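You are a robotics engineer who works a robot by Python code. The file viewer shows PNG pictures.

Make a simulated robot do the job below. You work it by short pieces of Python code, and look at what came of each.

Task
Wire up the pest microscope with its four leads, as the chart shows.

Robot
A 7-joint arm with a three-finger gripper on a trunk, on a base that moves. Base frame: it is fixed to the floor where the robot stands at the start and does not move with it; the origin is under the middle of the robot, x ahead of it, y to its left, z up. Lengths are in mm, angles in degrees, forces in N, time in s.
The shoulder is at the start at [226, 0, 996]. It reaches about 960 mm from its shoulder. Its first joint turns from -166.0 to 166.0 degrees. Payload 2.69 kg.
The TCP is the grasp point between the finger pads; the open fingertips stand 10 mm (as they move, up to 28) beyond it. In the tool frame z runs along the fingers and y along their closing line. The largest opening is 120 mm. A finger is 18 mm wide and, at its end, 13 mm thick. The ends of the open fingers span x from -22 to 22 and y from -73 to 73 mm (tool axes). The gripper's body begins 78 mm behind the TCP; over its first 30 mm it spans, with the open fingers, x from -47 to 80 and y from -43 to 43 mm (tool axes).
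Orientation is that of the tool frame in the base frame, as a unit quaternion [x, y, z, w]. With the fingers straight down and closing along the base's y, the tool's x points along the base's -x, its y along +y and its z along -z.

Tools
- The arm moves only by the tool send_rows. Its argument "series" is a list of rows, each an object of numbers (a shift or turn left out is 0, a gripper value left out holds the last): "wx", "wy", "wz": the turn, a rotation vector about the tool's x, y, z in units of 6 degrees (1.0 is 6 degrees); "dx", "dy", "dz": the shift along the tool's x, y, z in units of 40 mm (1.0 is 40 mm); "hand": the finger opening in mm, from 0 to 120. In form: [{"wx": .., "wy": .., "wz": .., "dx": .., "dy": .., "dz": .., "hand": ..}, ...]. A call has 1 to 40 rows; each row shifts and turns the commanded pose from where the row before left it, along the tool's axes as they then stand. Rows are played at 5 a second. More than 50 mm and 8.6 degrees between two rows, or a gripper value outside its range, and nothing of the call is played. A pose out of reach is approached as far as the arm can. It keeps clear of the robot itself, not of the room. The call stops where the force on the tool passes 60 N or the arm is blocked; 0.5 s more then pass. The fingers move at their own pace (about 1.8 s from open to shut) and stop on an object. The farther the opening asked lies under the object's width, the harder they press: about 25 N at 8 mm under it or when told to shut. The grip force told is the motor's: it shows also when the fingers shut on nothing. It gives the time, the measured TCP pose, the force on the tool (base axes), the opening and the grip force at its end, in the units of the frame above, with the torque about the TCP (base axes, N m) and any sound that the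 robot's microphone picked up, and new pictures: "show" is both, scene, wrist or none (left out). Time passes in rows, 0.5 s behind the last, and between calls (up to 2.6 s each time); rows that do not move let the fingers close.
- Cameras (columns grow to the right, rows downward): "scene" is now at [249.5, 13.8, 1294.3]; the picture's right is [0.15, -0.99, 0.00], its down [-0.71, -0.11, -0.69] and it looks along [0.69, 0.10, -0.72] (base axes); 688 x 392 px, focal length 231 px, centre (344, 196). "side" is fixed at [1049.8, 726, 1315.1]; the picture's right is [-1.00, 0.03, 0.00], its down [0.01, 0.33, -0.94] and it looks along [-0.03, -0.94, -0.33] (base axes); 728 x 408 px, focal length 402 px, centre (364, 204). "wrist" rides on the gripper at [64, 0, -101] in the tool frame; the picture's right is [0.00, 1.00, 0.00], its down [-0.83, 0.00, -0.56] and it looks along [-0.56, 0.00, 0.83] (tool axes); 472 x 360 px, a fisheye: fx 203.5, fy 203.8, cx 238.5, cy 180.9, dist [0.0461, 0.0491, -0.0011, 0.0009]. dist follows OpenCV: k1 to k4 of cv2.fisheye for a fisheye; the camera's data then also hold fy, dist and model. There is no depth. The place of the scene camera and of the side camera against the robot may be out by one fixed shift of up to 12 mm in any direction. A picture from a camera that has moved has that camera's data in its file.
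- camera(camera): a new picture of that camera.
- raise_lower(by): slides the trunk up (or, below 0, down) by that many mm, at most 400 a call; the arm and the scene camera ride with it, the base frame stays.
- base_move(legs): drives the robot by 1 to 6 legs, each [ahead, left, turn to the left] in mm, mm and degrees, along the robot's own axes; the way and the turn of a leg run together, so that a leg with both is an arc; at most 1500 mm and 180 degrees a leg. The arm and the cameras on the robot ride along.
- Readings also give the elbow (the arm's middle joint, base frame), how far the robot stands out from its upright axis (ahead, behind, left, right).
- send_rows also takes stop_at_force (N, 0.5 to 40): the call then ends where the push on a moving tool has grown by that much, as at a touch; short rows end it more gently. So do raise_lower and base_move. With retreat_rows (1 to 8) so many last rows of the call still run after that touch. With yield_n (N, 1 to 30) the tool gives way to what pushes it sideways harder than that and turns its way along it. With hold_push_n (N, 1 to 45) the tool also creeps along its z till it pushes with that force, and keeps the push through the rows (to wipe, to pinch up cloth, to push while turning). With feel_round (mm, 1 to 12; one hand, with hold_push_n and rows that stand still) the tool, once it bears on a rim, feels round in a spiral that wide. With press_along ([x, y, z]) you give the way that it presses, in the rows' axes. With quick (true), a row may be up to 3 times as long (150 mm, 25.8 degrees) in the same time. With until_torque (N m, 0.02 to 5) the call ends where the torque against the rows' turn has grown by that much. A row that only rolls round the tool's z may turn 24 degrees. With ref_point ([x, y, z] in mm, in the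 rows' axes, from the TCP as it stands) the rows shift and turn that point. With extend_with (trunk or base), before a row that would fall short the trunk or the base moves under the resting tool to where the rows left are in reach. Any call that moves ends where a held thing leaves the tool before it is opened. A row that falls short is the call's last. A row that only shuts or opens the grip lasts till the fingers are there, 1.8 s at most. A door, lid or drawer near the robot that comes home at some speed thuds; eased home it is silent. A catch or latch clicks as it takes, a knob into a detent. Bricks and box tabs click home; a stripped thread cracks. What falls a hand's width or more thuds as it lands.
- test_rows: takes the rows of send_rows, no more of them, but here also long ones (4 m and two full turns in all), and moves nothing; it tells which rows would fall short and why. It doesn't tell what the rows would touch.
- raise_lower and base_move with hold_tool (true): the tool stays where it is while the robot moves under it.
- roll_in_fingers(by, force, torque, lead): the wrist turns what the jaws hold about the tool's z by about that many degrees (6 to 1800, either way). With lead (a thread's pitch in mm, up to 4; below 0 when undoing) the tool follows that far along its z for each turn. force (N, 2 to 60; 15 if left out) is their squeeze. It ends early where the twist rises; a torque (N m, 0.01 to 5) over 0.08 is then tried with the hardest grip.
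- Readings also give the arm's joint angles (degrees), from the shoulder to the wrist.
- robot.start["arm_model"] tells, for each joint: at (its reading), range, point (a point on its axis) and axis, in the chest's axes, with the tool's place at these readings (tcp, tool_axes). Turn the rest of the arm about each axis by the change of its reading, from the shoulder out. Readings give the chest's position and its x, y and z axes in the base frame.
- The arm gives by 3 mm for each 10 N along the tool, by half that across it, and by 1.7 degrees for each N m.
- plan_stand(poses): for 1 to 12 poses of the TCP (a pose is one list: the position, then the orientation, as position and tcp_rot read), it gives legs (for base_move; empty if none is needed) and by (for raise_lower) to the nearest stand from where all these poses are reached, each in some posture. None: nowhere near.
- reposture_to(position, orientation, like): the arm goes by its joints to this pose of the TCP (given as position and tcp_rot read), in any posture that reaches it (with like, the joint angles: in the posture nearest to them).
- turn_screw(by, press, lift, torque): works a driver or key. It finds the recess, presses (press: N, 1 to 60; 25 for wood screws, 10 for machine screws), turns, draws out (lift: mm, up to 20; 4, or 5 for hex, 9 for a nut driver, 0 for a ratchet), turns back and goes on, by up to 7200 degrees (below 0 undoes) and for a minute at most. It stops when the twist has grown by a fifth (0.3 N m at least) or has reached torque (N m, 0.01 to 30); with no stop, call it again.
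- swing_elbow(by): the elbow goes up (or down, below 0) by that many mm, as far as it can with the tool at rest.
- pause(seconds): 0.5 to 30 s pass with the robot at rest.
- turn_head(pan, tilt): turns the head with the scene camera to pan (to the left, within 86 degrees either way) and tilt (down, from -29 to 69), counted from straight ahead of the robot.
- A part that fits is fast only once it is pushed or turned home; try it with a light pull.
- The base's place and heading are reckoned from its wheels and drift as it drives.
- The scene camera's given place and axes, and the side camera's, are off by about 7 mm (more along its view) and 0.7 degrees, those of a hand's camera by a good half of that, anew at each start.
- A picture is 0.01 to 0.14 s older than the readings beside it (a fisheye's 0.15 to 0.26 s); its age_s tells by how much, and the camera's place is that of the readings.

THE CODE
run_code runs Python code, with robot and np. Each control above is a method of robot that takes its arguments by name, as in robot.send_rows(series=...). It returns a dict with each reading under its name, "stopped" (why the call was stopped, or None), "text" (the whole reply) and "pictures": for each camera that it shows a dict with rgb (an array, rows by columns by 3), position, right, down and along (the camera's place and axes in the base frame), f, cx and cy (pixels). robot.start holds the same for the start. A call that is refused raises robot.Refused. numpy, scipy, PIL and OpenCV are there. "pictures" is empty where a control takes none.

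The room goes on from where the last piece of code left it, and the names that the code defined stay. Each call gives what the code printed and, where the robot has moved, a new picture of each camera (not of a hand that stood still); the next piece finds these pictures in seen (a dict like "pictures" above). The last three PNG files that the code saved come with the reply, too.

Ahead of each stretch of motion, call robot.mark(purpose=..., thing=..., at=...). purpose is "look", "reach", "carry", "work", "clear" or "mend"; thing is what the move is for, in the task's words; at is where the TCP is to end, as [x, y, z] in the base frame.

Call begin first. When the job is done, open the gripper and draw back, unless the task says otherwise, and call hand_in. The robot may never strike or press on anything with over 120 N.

Request:
begin()

```text
The code runs in /workdir/runs/start0.
clock: 0.0
position: [515.9, -318.6, 999.4]
tcp_rot: [0.001, 1.0, -0.001, 0.0]
force: [-0.1, -0.3, 0.5]
moment: [0.0, -0.02, 0.01]
grip_width: 120.1
gripper_force: 0.0
joint angles: [100.5, 99.9, -61.0, 105.5, 108.8, -114.4, 11.8]
elbow: [193.2, -349.3, 1072.8]
trunk travel left (down, up): [-573.0, 40.0]
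robot x, y, heading: [0.7, -2.4, -0.1]
stands out: [563.0, 306.0, 306.0, 415.0]
chest position: [125.6, -0.6, 995.8]
chest axes: [[1.0, 0.0, 0.0], [0.0, 1.0, 0.0], [0.0, 0.0, 1.0]]
head pan, tilt: [8.4, 46.1]
at 0 s; pictures: scene, wrist, side
```

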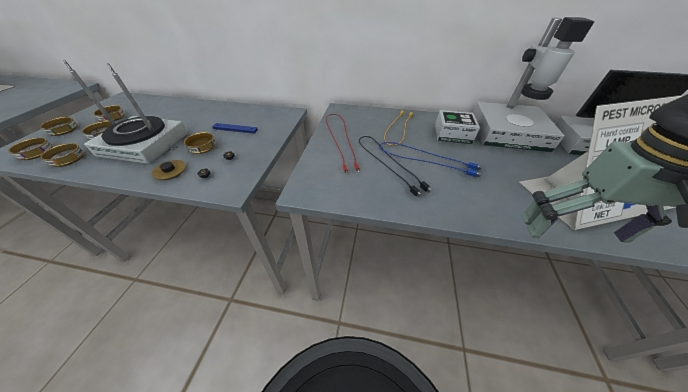

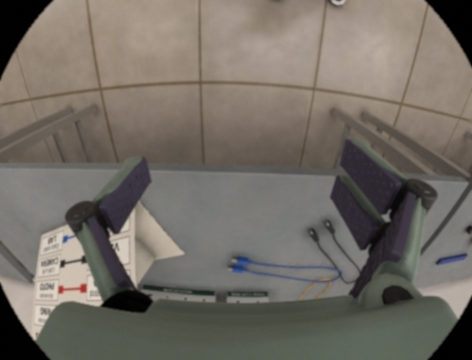

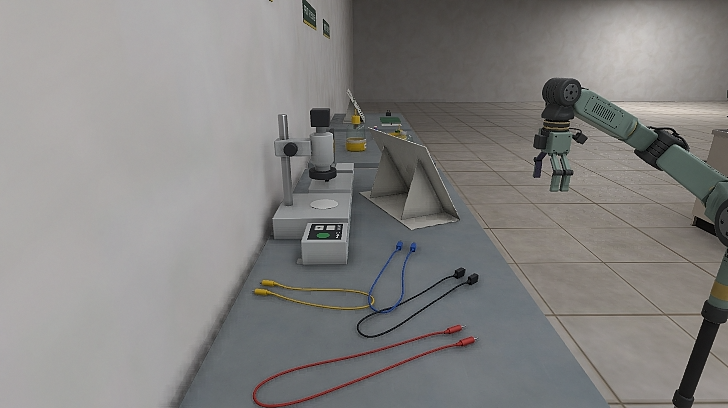

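```python
import cv2, json
from PIL import Image
print({k:(v if k!='pictures' else list(v.keys())) for k,v in robot.start.items()})
for k,p in robot.start['pictures'].items():
    print(k,{a:b for a,b in p.items() if a!='rgb'})
def up(p,box=None,s=3,name='a.png'):
    im=p['rgb'] if isinstance(p,dict) else p
    if box is not None:
        x0,y0,x1,y1=box; im=im[y0:y1,x0:x1]
    im=cv2.resize(np.ascontiguousarray(im),None,fx=s,fy=s,interpolation=cv2.INTER_CUBIC)
    Image.fromarray(im).save(name)
P=robot.start['pictures']
up(P['scene'],(300,0,688,260),4,'a.png')
up(P['side'],(230,80,500,408),4,'b.png')
up(P['wrist'],None,3,'c.png')
```

```text
{'stopped': None, 'text': 'clock: 0.0\nposition: [515.9, -318.6, 999.4]\ntcp_rot: [0.001, 1.0, -0.001, 0.0]\nforce: [-0.1, -0.3, 0.5]\nmoment: [0.0, -0.02, 0.01]\ngrip_width: 120.1\ngripper_force: 0.0\njoint angles: [100.5, 99.9, -61.0, 105.5, 108.8, -114.4, 11.8]\nelbow: [193.2, -349.3, 1072.8]\ntrunk travel left (down, up): [-573.0, 40.0]\nrobot x, y, heading: [0.7, -2.4, -0.1]\nstands out: [563.0, 306.0, 306.0, 415.0]\nchest position: [125.6, -0.6, 995.8]\nchest axes: [[1.0, 0.0, 0.0], [0.0, 1.0, 0.0], [0.0, 0.0, 1.0]]\nhead pan, tilt: [8.4, 46.1]', 'clock': 0.0, 'position': [515.9, -318.6, 999.4], 'tcp_rot': [0.001, 1.0, -0.001, 0.0], 'force': [-0.1, -0.3, 0.5], 'moment': [0.0, -0.02, 0.01], 'grip_width': 120.1, 'gripper_force': 0.0, 'joint angles': [100.5, 99.9, -61.0, 105.5, 108.8, -114.4, 11.8], 'elbow': [193.2, -349.3, 1072.8], 'trunk travel left (down, up)': [-573.0, 40.0], 'robot x, y, heading': [0.7, -2.4, -0.1], 'stands out': [563.0, 306.0, 306.0, 415.0], 'chest position': [125.6, -0.6, 995.8], 'chest axes': [[1.0, 0.0, 0.0], [0.0, 1.0, 0.0], [0.0, 0.0, 1.0]], 'head pan, tilt': [8.4, 46.1], 'pictures': ['scene', 'wrist',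 'side'], 'arm_model': {'at': [100.46, 99.93, -60.97, 105.47, 108.81, -114.44, 11.8], 'range': [[-164.0, 164.0], [-66.0, 124.0], [-147.0, 147.0], [2.0, 147.0], [-164.0, 164.0], [-115.0, 115.0], [-172.0, 172.0]], 'point': [[100.0, 0.0, 100.0], [100.0, 0.0, 0.0], [80.7, -104.6, 18.6], [66.5, -351.4, 78.9], [171.3, -363.8, 137.1], [389.4, -318.6, 238.6], [389.5, -318.6, 168.6]], 'axis': [[0.0, 0.0, -1.0], [-0.9834, 0.1815, 0.0], [-0.1788, -0.9687, 0.1724], [-0.4499, 0.2363, 0.8613], [0.891, 0.1847, 0.4147], [0.2028, -0.9792, 0.0003], [0.0011, -0.0001, -1.0]], 'slides': [False, False, False, False, False, False, False], 'tcp': [389.7, -318.6, 3.2], 'tool_axes': [[-1.0, 0.0016, -0.0011], [0.0016, 1.0, -0.0001], [0.0011, -0.0001, -1.0]]}}
scene {'position': array([ 249.5,   13.8, 1294.3]), 'right': array([ 0.1463, -0.9892,  0.    ]), 'down': array([-0.7124, -0.1053, -0.6939]), 'along': array([ 0.6864,  0.1015, -0.7201]), 'f': 230.6, 'cx': 344.0, 'cy': 196.0, 'age_s': 0.027}
wrist {'position': array([ 451.5, -319.7, 1099.6]), 'right': array([-2.7e-03,  1.0e+00,  3.0e-04]), 'down': array([0.8305, 0.002 , 0.5569]), 'along': array([ 0.5569,  0.0018, -0.8305]), 'f': 203.5, 'cx': 238.5, 'cy': 180.9, 'fy': 203.8, 'dist': array([ 0.0461,  0.0491, -0.0011,  0.0009]), 'model': 'fisheye', 'age_s': 0.226}
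side {'position': array([1049.8,  726. , 1315.1]), 'right': array([-0.9994,  0.0335,  0.    ]), 'down': array([ 0.011 ,  0.329 , -0.9443]), 'along': array([-0.0316, -0.9437, -0.3292]), 'f': 401.8, 'cx': 364.0, 'cy': 204.0, 'age_s': 0.095}
at 0 s; pictures: a.png, b.png, c.png
```

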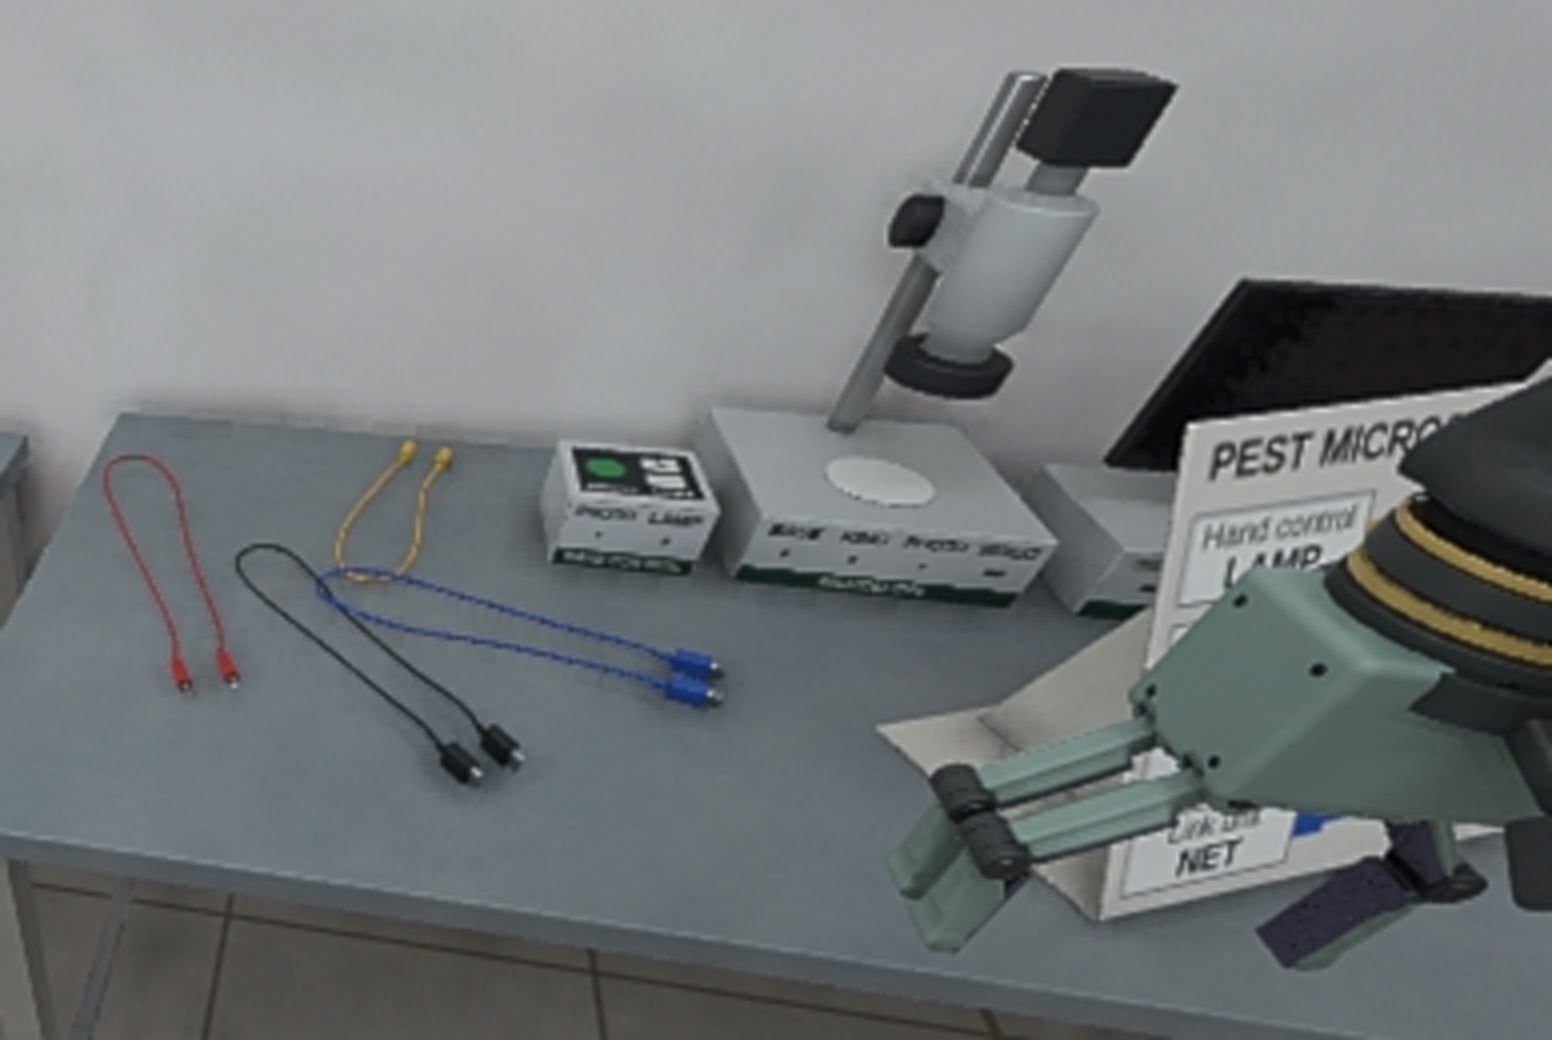

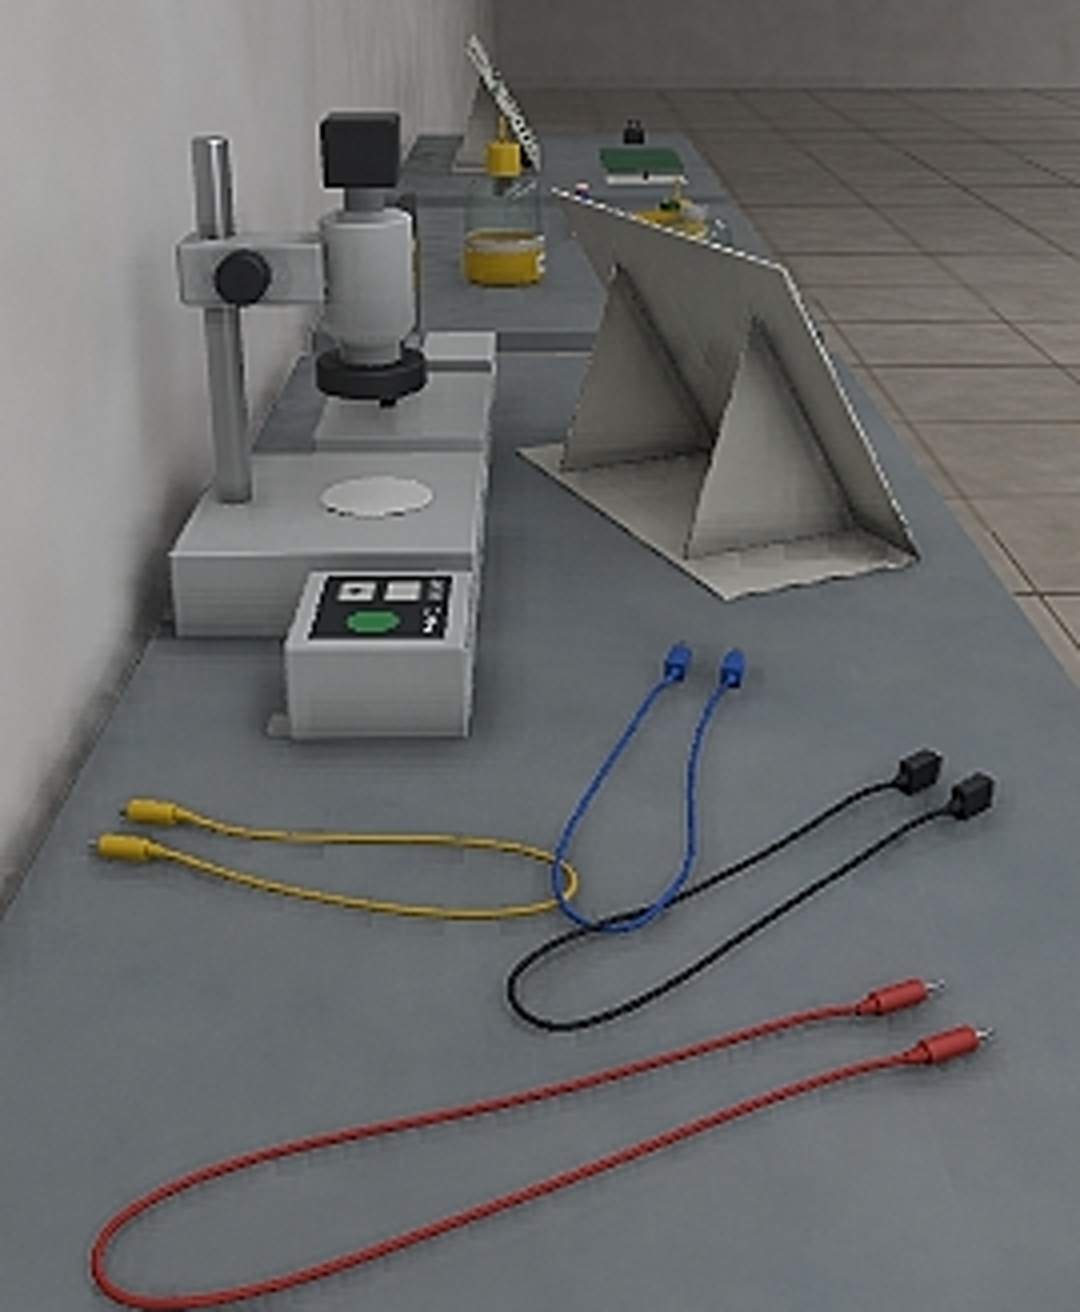

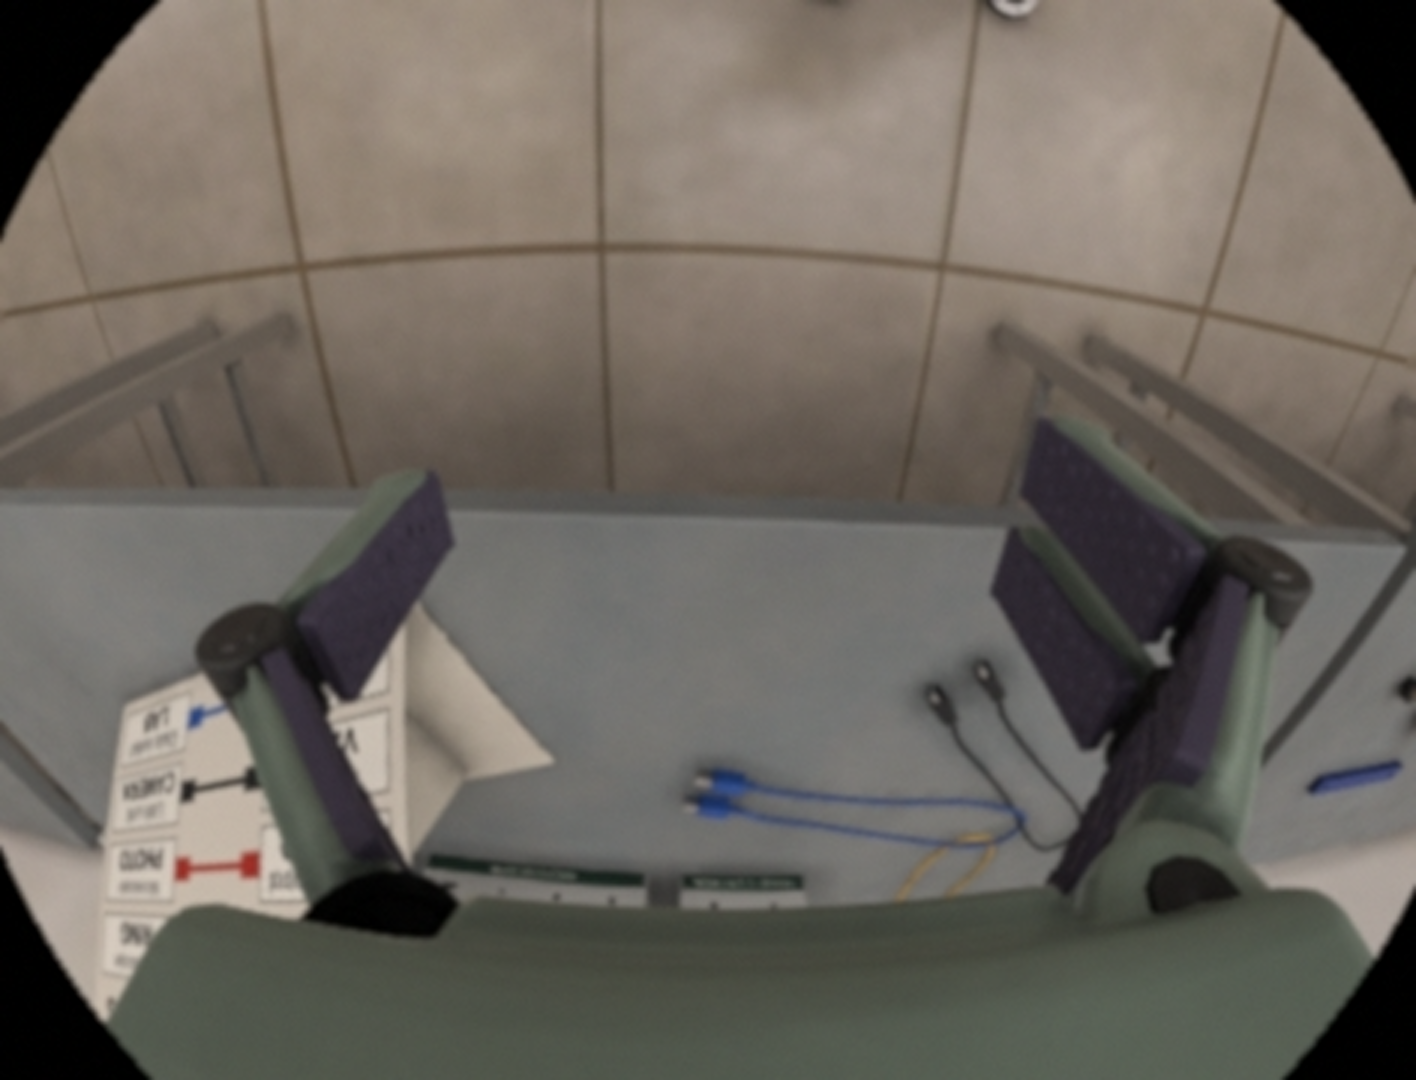

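```python
from scipy.spatial.transform import Rotation as Rot
np.set_printoptions(precision=1,suppress=True,linewidth=150)
def ray(p,u,v):
    if p.get('model')=='fisheye':
        K=np.array([[p['f'],0,p['cx']],[0,p['fy'],p['cy']],[0,0,1.]])
        xd=(u-p['cx'])/p['f']; yd=(v-p['cy'])/p['fy']; rd=np.hypot(xd,yd); k=p['dist']; th=rd
        for _ in range(20):
            f=th*(1+k[0]*th**2+k[1]*th**4+k[2]*th**6+k[3]*th**8)-rd
            df=1+3*k[0]*th**2+5*k[1]*th**4+7*k[2]*th**6+9*k[3]*th**8
            th-=f/df
        s=np.sin(th)/max(rd,1e-9)
        d=np.array([xd*s,yd*s,np.cos(th)])
    else:
        d=np.array([(u-p['cx'])/p['f'],(v-p['cy'])/p['f'],1.])
    w=d[0]*np.array(p['right'])+d[1]*np.array(p['down'])+d[2]*np.array(p['along'])
    return np.array(p['position'],float),w/np.linalg.norm(w)
def proj(p,X):
    X=np.asarray(X,float); d=X-np.array(p['position'])
    x=d@np.array(p['right']); y=d@np.array(p['down']); z=d@np.array(p['along'])
    if p.get('model')=='fisheye':
        r=np.hypot(x,y); th=np.arctan2(r,z); k=p['dist']
        rd=th*(1+k[0]*th**2+k[1]*th**4+k[2]*th**6+k[3]*th**8)
        s=rd/np.maximum(r,1e-9)
        return np.stack([p['cx']+p['f']*x*s,p['cy']+p['fy']*y*s],-1)
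    return np.stack([p['cx']+p['f']*x/z,p['cy']+p['f']*y/z],-1)
def onplane(p,u,v,val,ax=2):
    o,d=ray(p,u,v); t=(val-o[ax])/d[ax]; return o+t*d
def tri(*obs):
    A=np.zeros((3,3));b=np.zeros(3); rs=[]
    for p,u,v in obs:
        o,d=ray(p,u,v); M=np.eye(3)-np.outer(d,d); A+=M;b+=M@o; rs.append((o,M))
    X=np.linalg.solve(A,b)
    return X,np.array([np.linalg.norm(M@(X-o)) for o,M in rs])
sc,sd,wr=P['scene'],P['side'],P['wrist']
def a(u,v): return (sc,300+(u+.5)/4-.5,(v+.5)/4-.5)
def b(u,v): return (sd,230+(u+.5)/4-.5,80+(v+.5)/4-.5)
def c(u,v): return (wr,(u+.5)/3-.5,(v+.5)/3-.5)
for n,o in dict(red1=(a(181,673),b(948,1045)),red2=(a(228,668),b(897,997)),blk1=(a(458,762),b(970,795),c(989,680)),blk2=(a(499,745),b(920,771),c(940,703)),
  blu1=(a(688,691),b(733,668),c(727,783)),blu2=(a(692,662),b(678,662),c(715,806)),y1=(a(408,451),b(122,848)),y2=(a(443,459),b(150,812)),
  green=(a(604,467),b(373,622)),stage=(a(880,480),b(377,496)),chartc=(a(878,727),b(727,599),c(553,762)),chartf=(a(1100,918),b(917,558)),chartTop=(a(1187,424),b(783,266)),
  hcTopFL=(a(561,500),b(470,648)),hcBotFL=(a(548,562),b(468,736))).items():
    print(n,*tri(*o))
```

```text
red1 [832.6  96.5 816.4] [0.9 0.9]
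red2 [847.2  58.9 815.2] [1.7 1.7]
blk1 [ 757.4 -123.5  820. ] [4.4 4.7 2.7]
blk2 [ 780.1 -155.1  819.6] [4.3 4.4 3.1]
blu1 [ 873.  -310.4  817.6] [4.5 5.6 1.2]
blu2 [ 910.8 -320.9  817.5] [3.3 6.1 2.8]
y1 [1263.8  -98.1  812.1] [2. 2.]
y2 [1254.6 -137.   811.5] [3.5 3.5]
green [1125.8 -267.2  877.4] [4. 4.]
stage [1138.  -517.3  878.6] [5.5 5.5]
chartc [ 857.1 -450.6  811.9] [4.6 5.3 0.7]
chartf [ 684.7 -523.9  814.5] [6.9 6.9]
chartTop [ 823.3 -465.8 1073.9] [7.7 7.7]
hcTopFL [1059.7 -219.9  877.1] [5.7 5.7]
hcBotFL [1062.1 -227.1  810.8] [5. 5.]
at 0 s; pictures: none, as the robot has not moved
```

```python
for n,(uv,z) in dict(farback=((516,452),812),nearback=((727,599),812),nearfront=((917,558),812),topfar=((552,188),1074),topnear=((783,266),1074),
   micTopNF=((475,555),877),micTopFF=((487,453),877),linkTopNF=((490,440),877),linkTopFF=((495,372),877),outNF=((495,358),877),outFF=((495,333),877),
   edge1=((1080,670),810),edge2=((845,358),810),back1=((0,915),810),back2=((300,355),810)).items():
    print(n,onplane(*b(*uv),z))
print(onplane(*a(0,832),810),onplane(*a(1100,990),810),onplane(*a(122,412),810))
up(P['side'],(290,100,440,260),8,'a.png')
up(P['side'],(340,230,490,360),9,'b.png')
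up(np.rot90(P['wrist']['rgb'],2),(300,0,472,160),8,'c.png')
```

```text
farback [1019.  -859.9  812. ]
nearback [ 857.3 -463.   812. ]
nearfront [ 681.3 -547.7  812. ]
topfar [ 979.9 -921.2 1074. ]
topnear [ 817.9 -504.5 1074. ]
micTopNF [1059.  -400.4  877. ]
micTopFF [1049.1 -652.9  877. ]
linkTopNF [1046.2 -692.4  877. ]
linkTopFF [1039.5 -937.9  877. ]
outNF [1038.9 -998.4  877. ]
outFF [ 1037.9 -1116.9   877. ]
edge1 [ 618.4 -326.4  810. ]
edge2 [  592.7 -1247.2   810. ]
back1 [1318.4  -38.4  810. ]
back2 [ 1286.7 -1286.    810. ]
[648.7 197.6 810. ] [ 623.4 -491.1  810. ] [1314.9  238.4  810. ]
at 0 s; pictures: a.png, b.png, c.png
```

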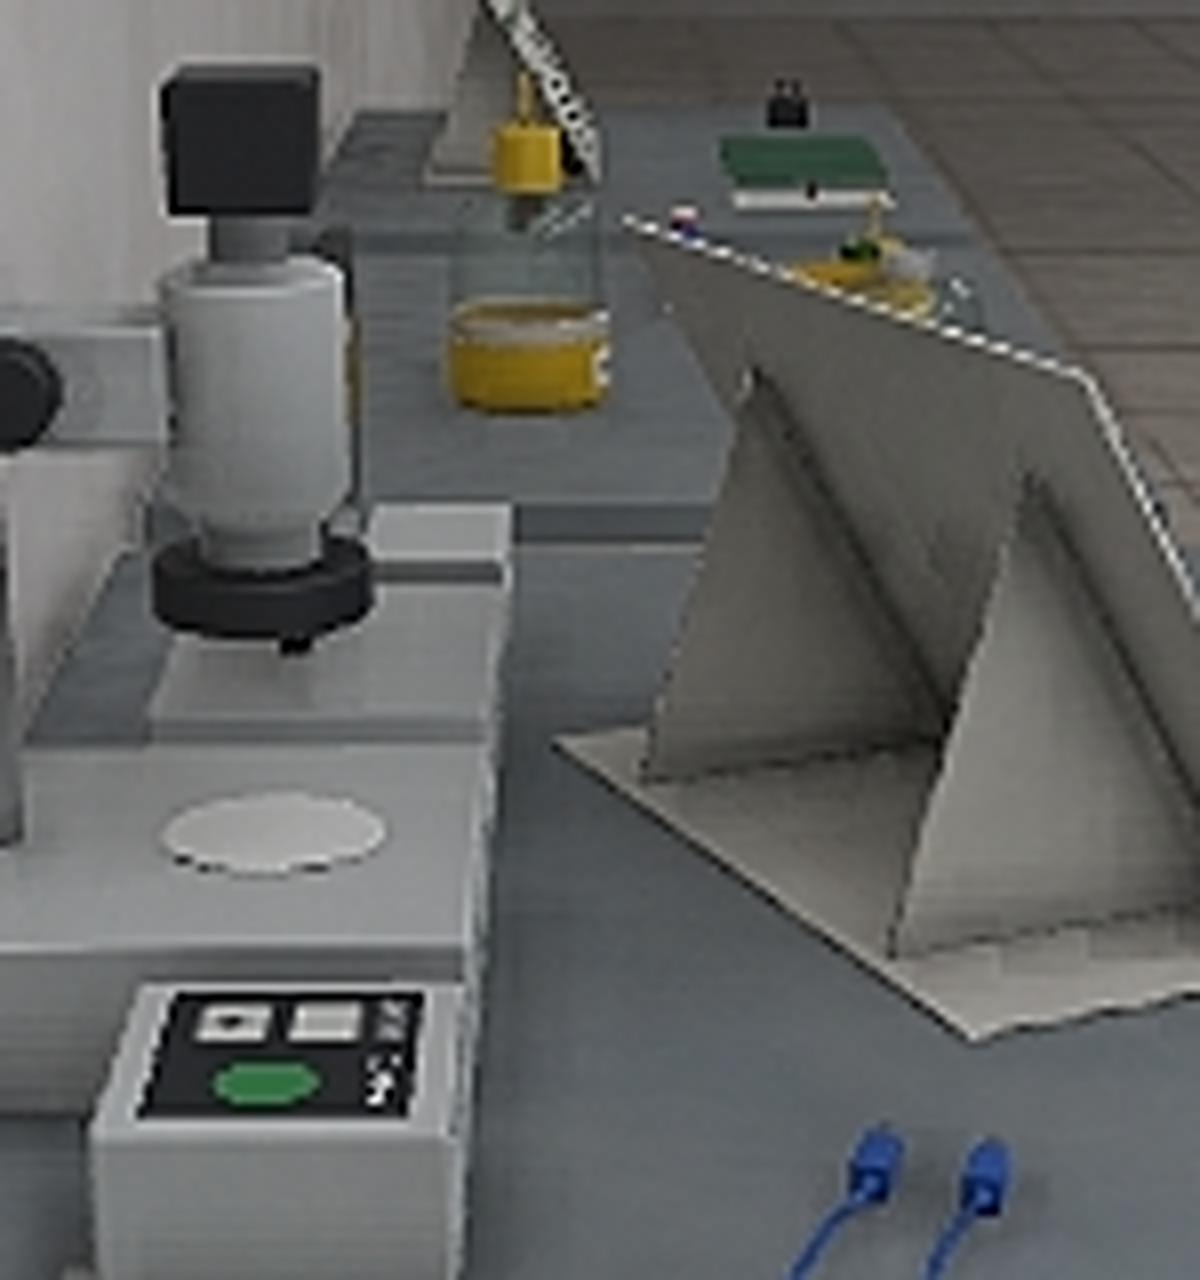

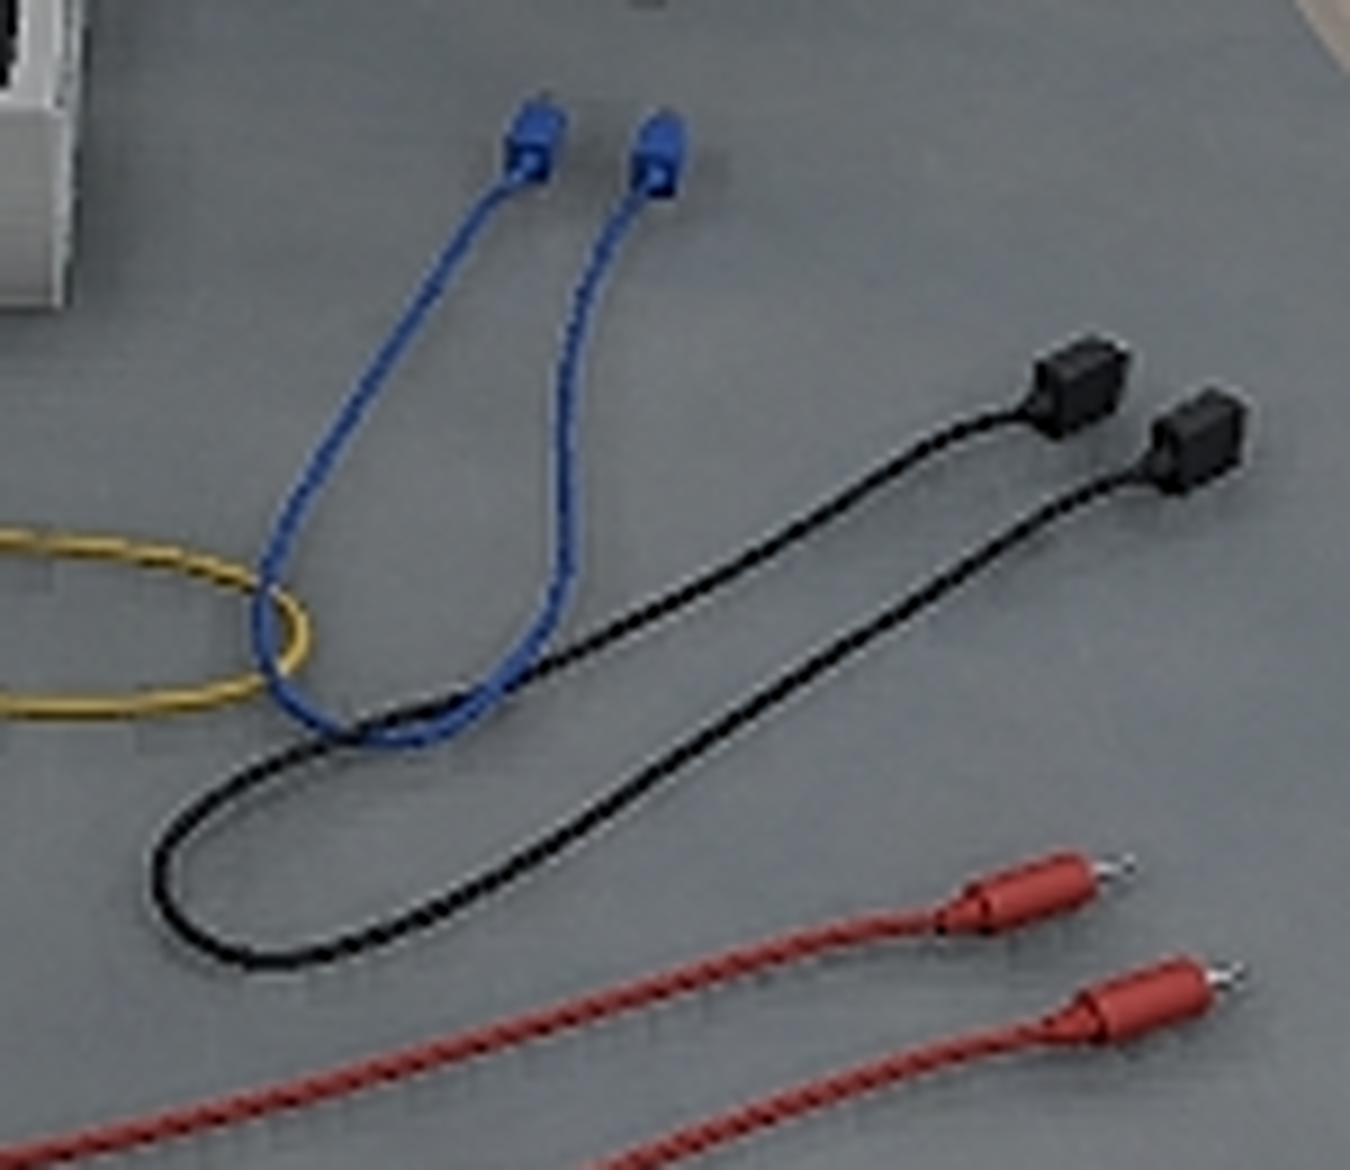

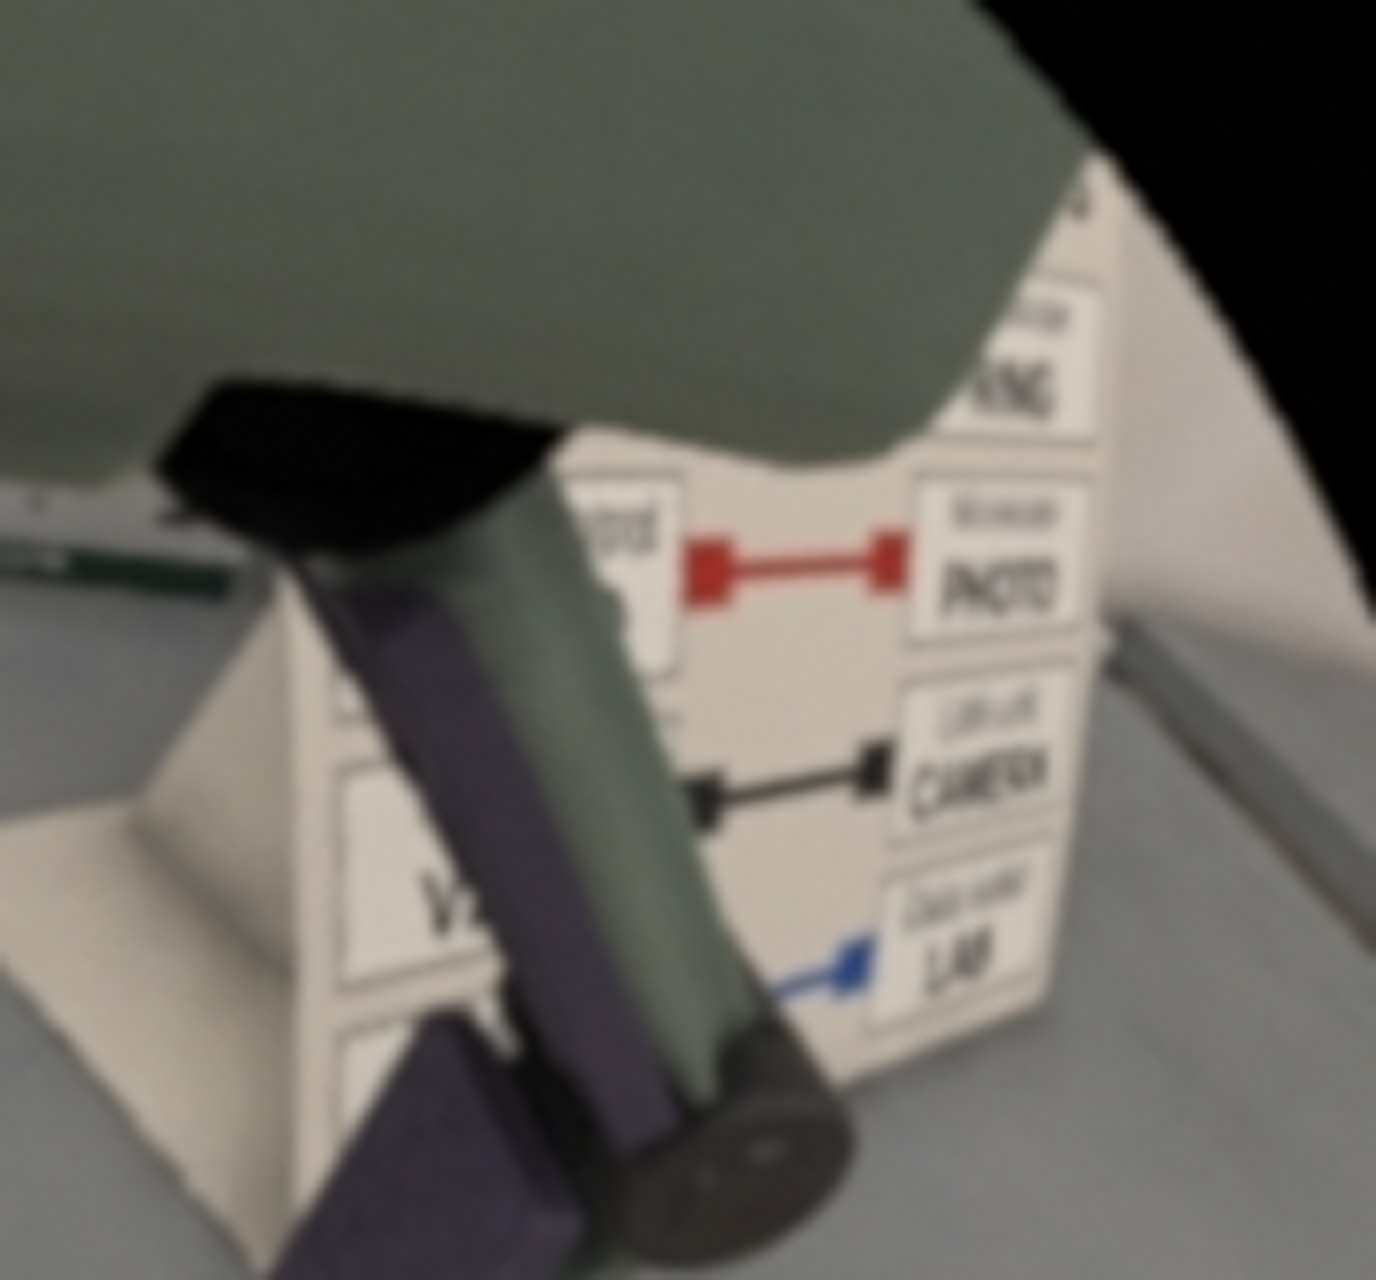

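```python
robot.mark(purpose="reach",thing="blue lead and chart (stand before the table)",at=[766,-969,999])
r=robot.base_move(legs=[[250,-650,0]])
print(r['text'])
```

```text
clock: 5.3
position: [753.8, -978.2, 999.4]
tcp_rot: [0.01, 1.0, 0.002, 0.0]
force: [0.4, -0.2, 0.2]
moment: [0.02, 0.0, 0.0]
grip_width: 120.1
gripper_force: 0.1
joint angles: [100.5, 99.9, -61.0, 105.4, 108.8, -114.4, 11.8]
elbow: [431.4, -1004.1, 1075.3]
trunk travel left (down, up): [-573.0, 40.0]
robot x, y, heading: [246.4, -650.5, -0.9]
stands out: [563.0, 306.0, 306.0, 416.0]
chest position: [370.5, -653.7, 996.1]
chest axes: [[0.9998, -0.0182, -0.0002], [0.0182, 0.9998, 0.0005], [0.0002, -0.0005, 1.0]]
head pan, tilt: [8.4, 46.1]
at 5 s; pictures: scene, wrist, side
```

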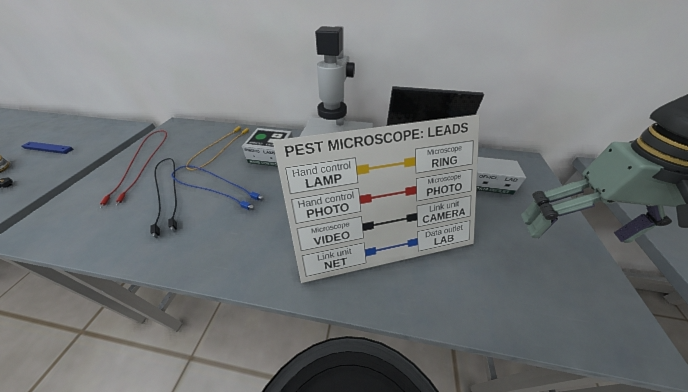

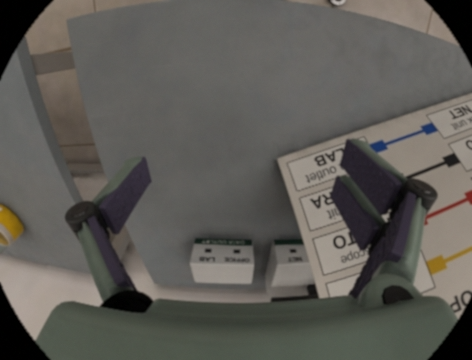

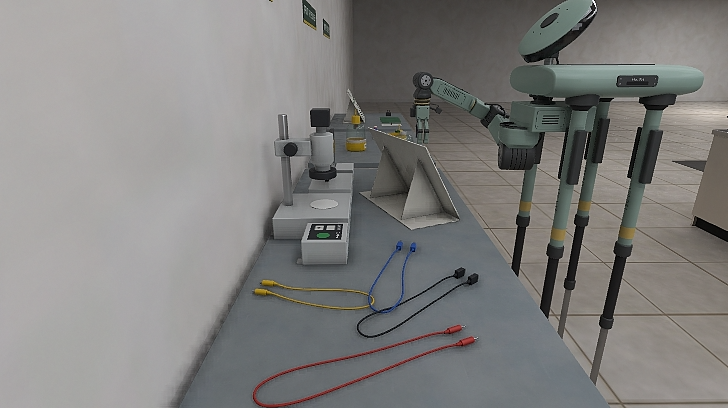

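```python
S1=dict(seen)
up(S1['scene'],(230,60,560,300),4,'a.png')
up(np.rot90(S1['wrist']['rgb'],2),(100,30,320,220),6,'b.png')
up(S1['scene'],(80,110,300,250),6,'c.png')
for k,p in S1.items(): print(k,{a:b for a,b in p.items() if a!='rgb'})
```

```text
scene {'position': array([ 493.3, -642. , 1294.2]), 'right': array([ 0.1, -1. , -0. ]), 'down': array([-0.7, -0.1, -0.7]), 'along': array([ 0.7,  0.1, -0.7]), 'f': 230.6, 'cx': 344.0, 'cy': 196.0, 'age_s': 0.042}
wrist {'position': array([ 687.8, -978.7, 1100. ]), 'right': array([0., 1., 0.]), 'down': array([ 0.8, -0. ,  0.6]), 'along': array([ 0.6, -0. , -0.8]), 'f': 203.5, 'cx': 238.5, 'cy': 180.9, 'fy': 203.8, 'dist': array([ 0.,  0., -0.,  0.]), 'model': 'fisheye', 'age_s': 0.24}
side {'position': array([1049.8,  726. , 1315.1]), 'right': array([-1.,  0.,  0.]), 'down': array([ 0. ,  0.3, -0.9]), 'along': array([-0. , -0.9, -0.3]), 'f': 401.8, 'cx': 364.0, 'cy': 204.0, 'age_s': 0.076}
at 5 s; pictures: a.png, b.png, c.png
```

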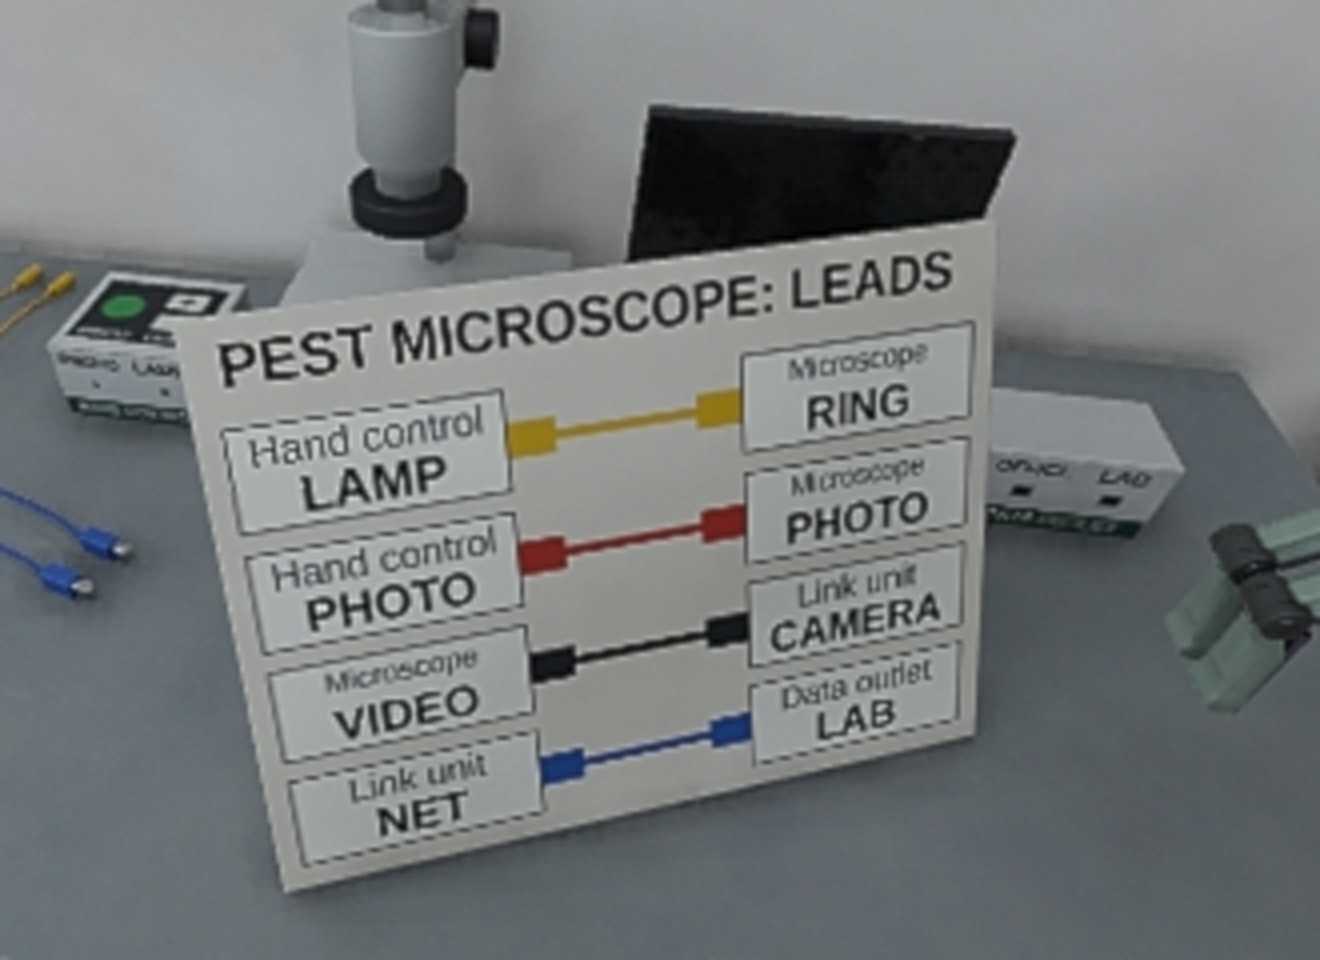

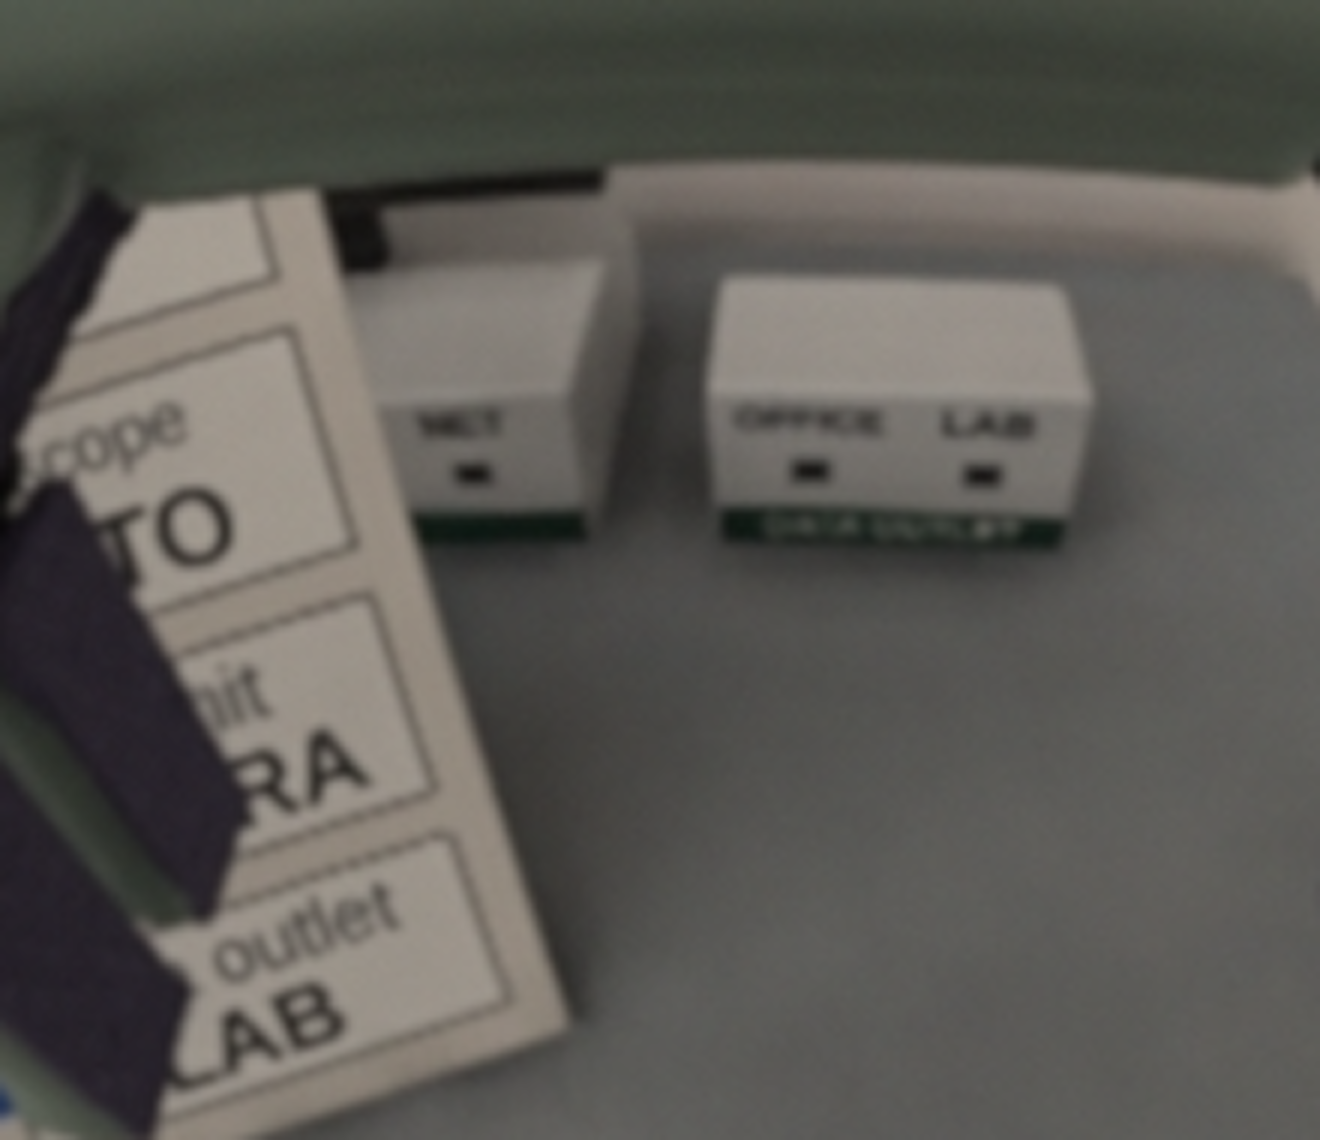

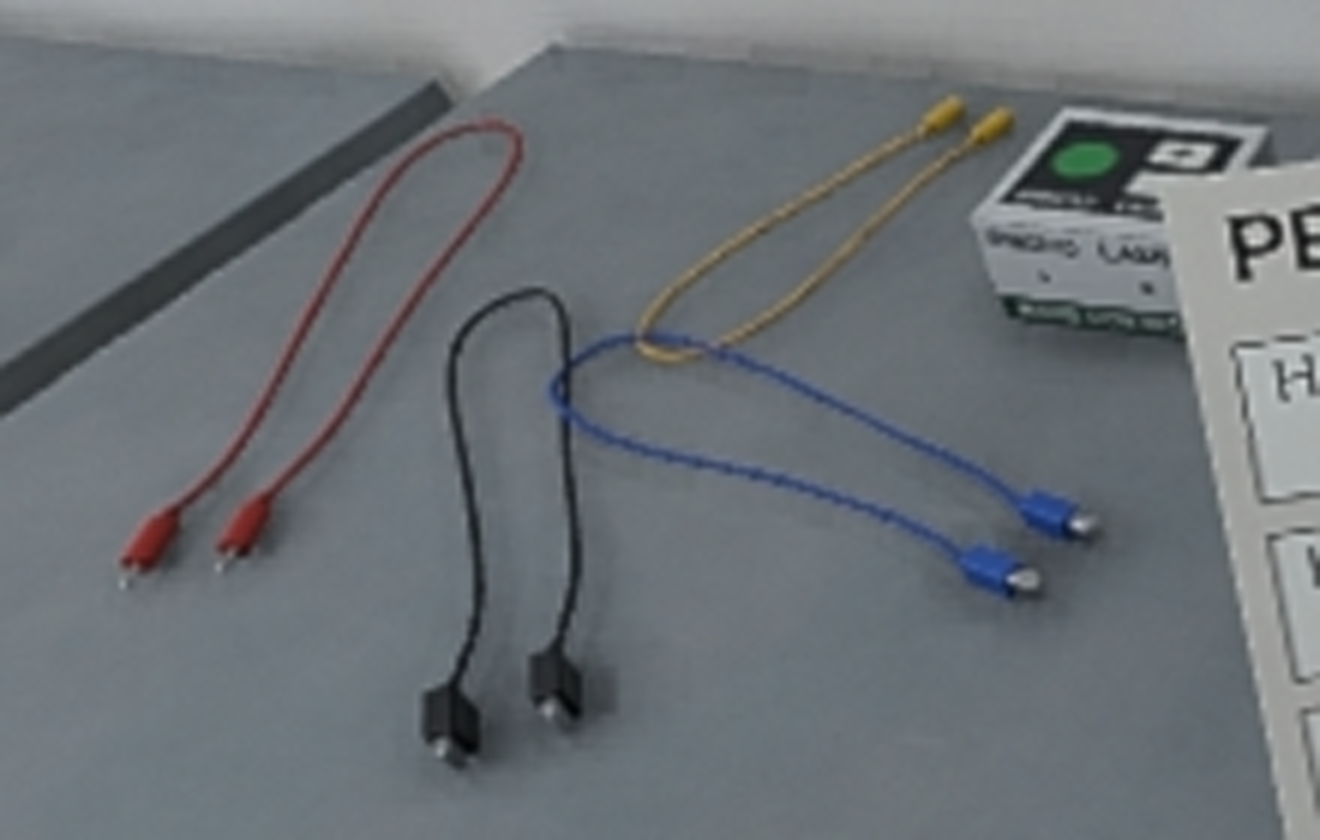

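```python
def crop(p,box,s,rot=False):
    # returns mapper from enlarged-crop pixel to (picture,u,v)
    H,W=p['rgb'].shape[:2]
    def f(u,v):
        x=box[0]+(u+.5)/s-.5; y=box[1]+(v+.5)/s-.5
        return (p,W-1-x,H-1-y) if rot else (p,x,y)
    return f
a1=crop(S1['scene'],(230,60),4); w1=crop(S1['wrist'],(100,30),6,True); c1=crop(S1['scene'],(80,110),6)
b8=crop(P['side'],(290,100),8); w0=crop(P['wrist'],(300,0),8,True)
for n,o in dict(chartBR=(a1(976,735),w1(572,1022),w0(1045,998)),chartBL=(a1(286,892),a(1100,918)),chartTL=(a1(172,321),a(1187,424)),chartTR=(a1(997,217),b8(625,217)),
  LAB=(a1(1111,500),w1(982,475)),OFF=(a1(1021,490),w1(811,470)),outTR=(a1(1184,468),w1(1092,398)),outBR=(a1(1137,537),w1(1065,546)),
  hcP=(a1(96,385),a(598,535)),hcL=(a1(165,391),a(665,541)),monTL=(a1(650,107),a(1243,280)),ring=(a1(408,200),a(948,365),b8(262,590)),
  blu1=(c1(987,569),a(688,691)),blu2=(c1(1047,515),a(692,662)),blk1=(c1(450,722),a(458,762)),blk2=(c1(555,685),a(499,745))).items():
    print(n,*tri(*o))
print('NET',onplane(*w1(473,473),1045,0),onplane(*w1(473,473),842), 'LAB',onplane(*w1(982,475),842))
print('linkBR',onplane(*w1(585,540),810),'outBL',onplane(*w1(722,543),810),'outBR',onplane(*w1(1065,546),810))
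print('monTR',onplane(*a1(1015,133),1060), 'table corner',onplane(*a1(1240,372),810), onplane(S1['wrist'],68,19,810))
```

```text
chartBR [ 842.1 -918.3  807. ] [2.2 1.  2.6]
chartBL [ 687.5 -524.1  806.3] [2.6 2.6]
chartTL [ 830.6 -470.1 1065.3] [2.3 2.3]
chartTR [ 979.5 -860.8 1075.8] [7.2 7.2]
LAB [ 1038.  -1049.    836.3] [1. 1.]
OFF [1042.9 -988.8  834.5] [1. 1.]
outTR [ 1042.8 -1084.5   866.9] [1.1 1.1]
outBR [ 1039.6 -1084.7   801.9] [1.6 1.6]
hcP [1074.4 -264.9  833.9] [2.6 2.6]
hcL [1072.8 -325.   834.2] [3. 3.]
monTL [1138.7 -687.5 1053.4] [1.6 1.6]
ring [1140.9 -520.4  980.7] [1.1 4.4 4.7]
blu1 [ 881.1 -310.9  811.5] [4. 4.]
blu2 [ 920.3 -323.4  810.5] [3. 3.]
blk1 [ 770.5 -121.4  810.5] [3.6 3.6]
blk2 [ 793.9 -153.5  810.8] [3.7 3.7]
NET [1045.  -867.6  838. ] [1039.6 -869.3  842. ] LAB [ 1032.1 -1047.8   842. ]
linkBR [1038.  -905.8  810. ] outBL [1033.9 -956.5  810. ] outBR [ 1032.4 -1082.4   810. ]
monTR [1112.7 -909.7 1060. ] table corner [ 1257.4 -1244.8   810. ] [  601.2 -1219.2   810. ]
at 5 s; pictures: none, as the robot has not moved
```

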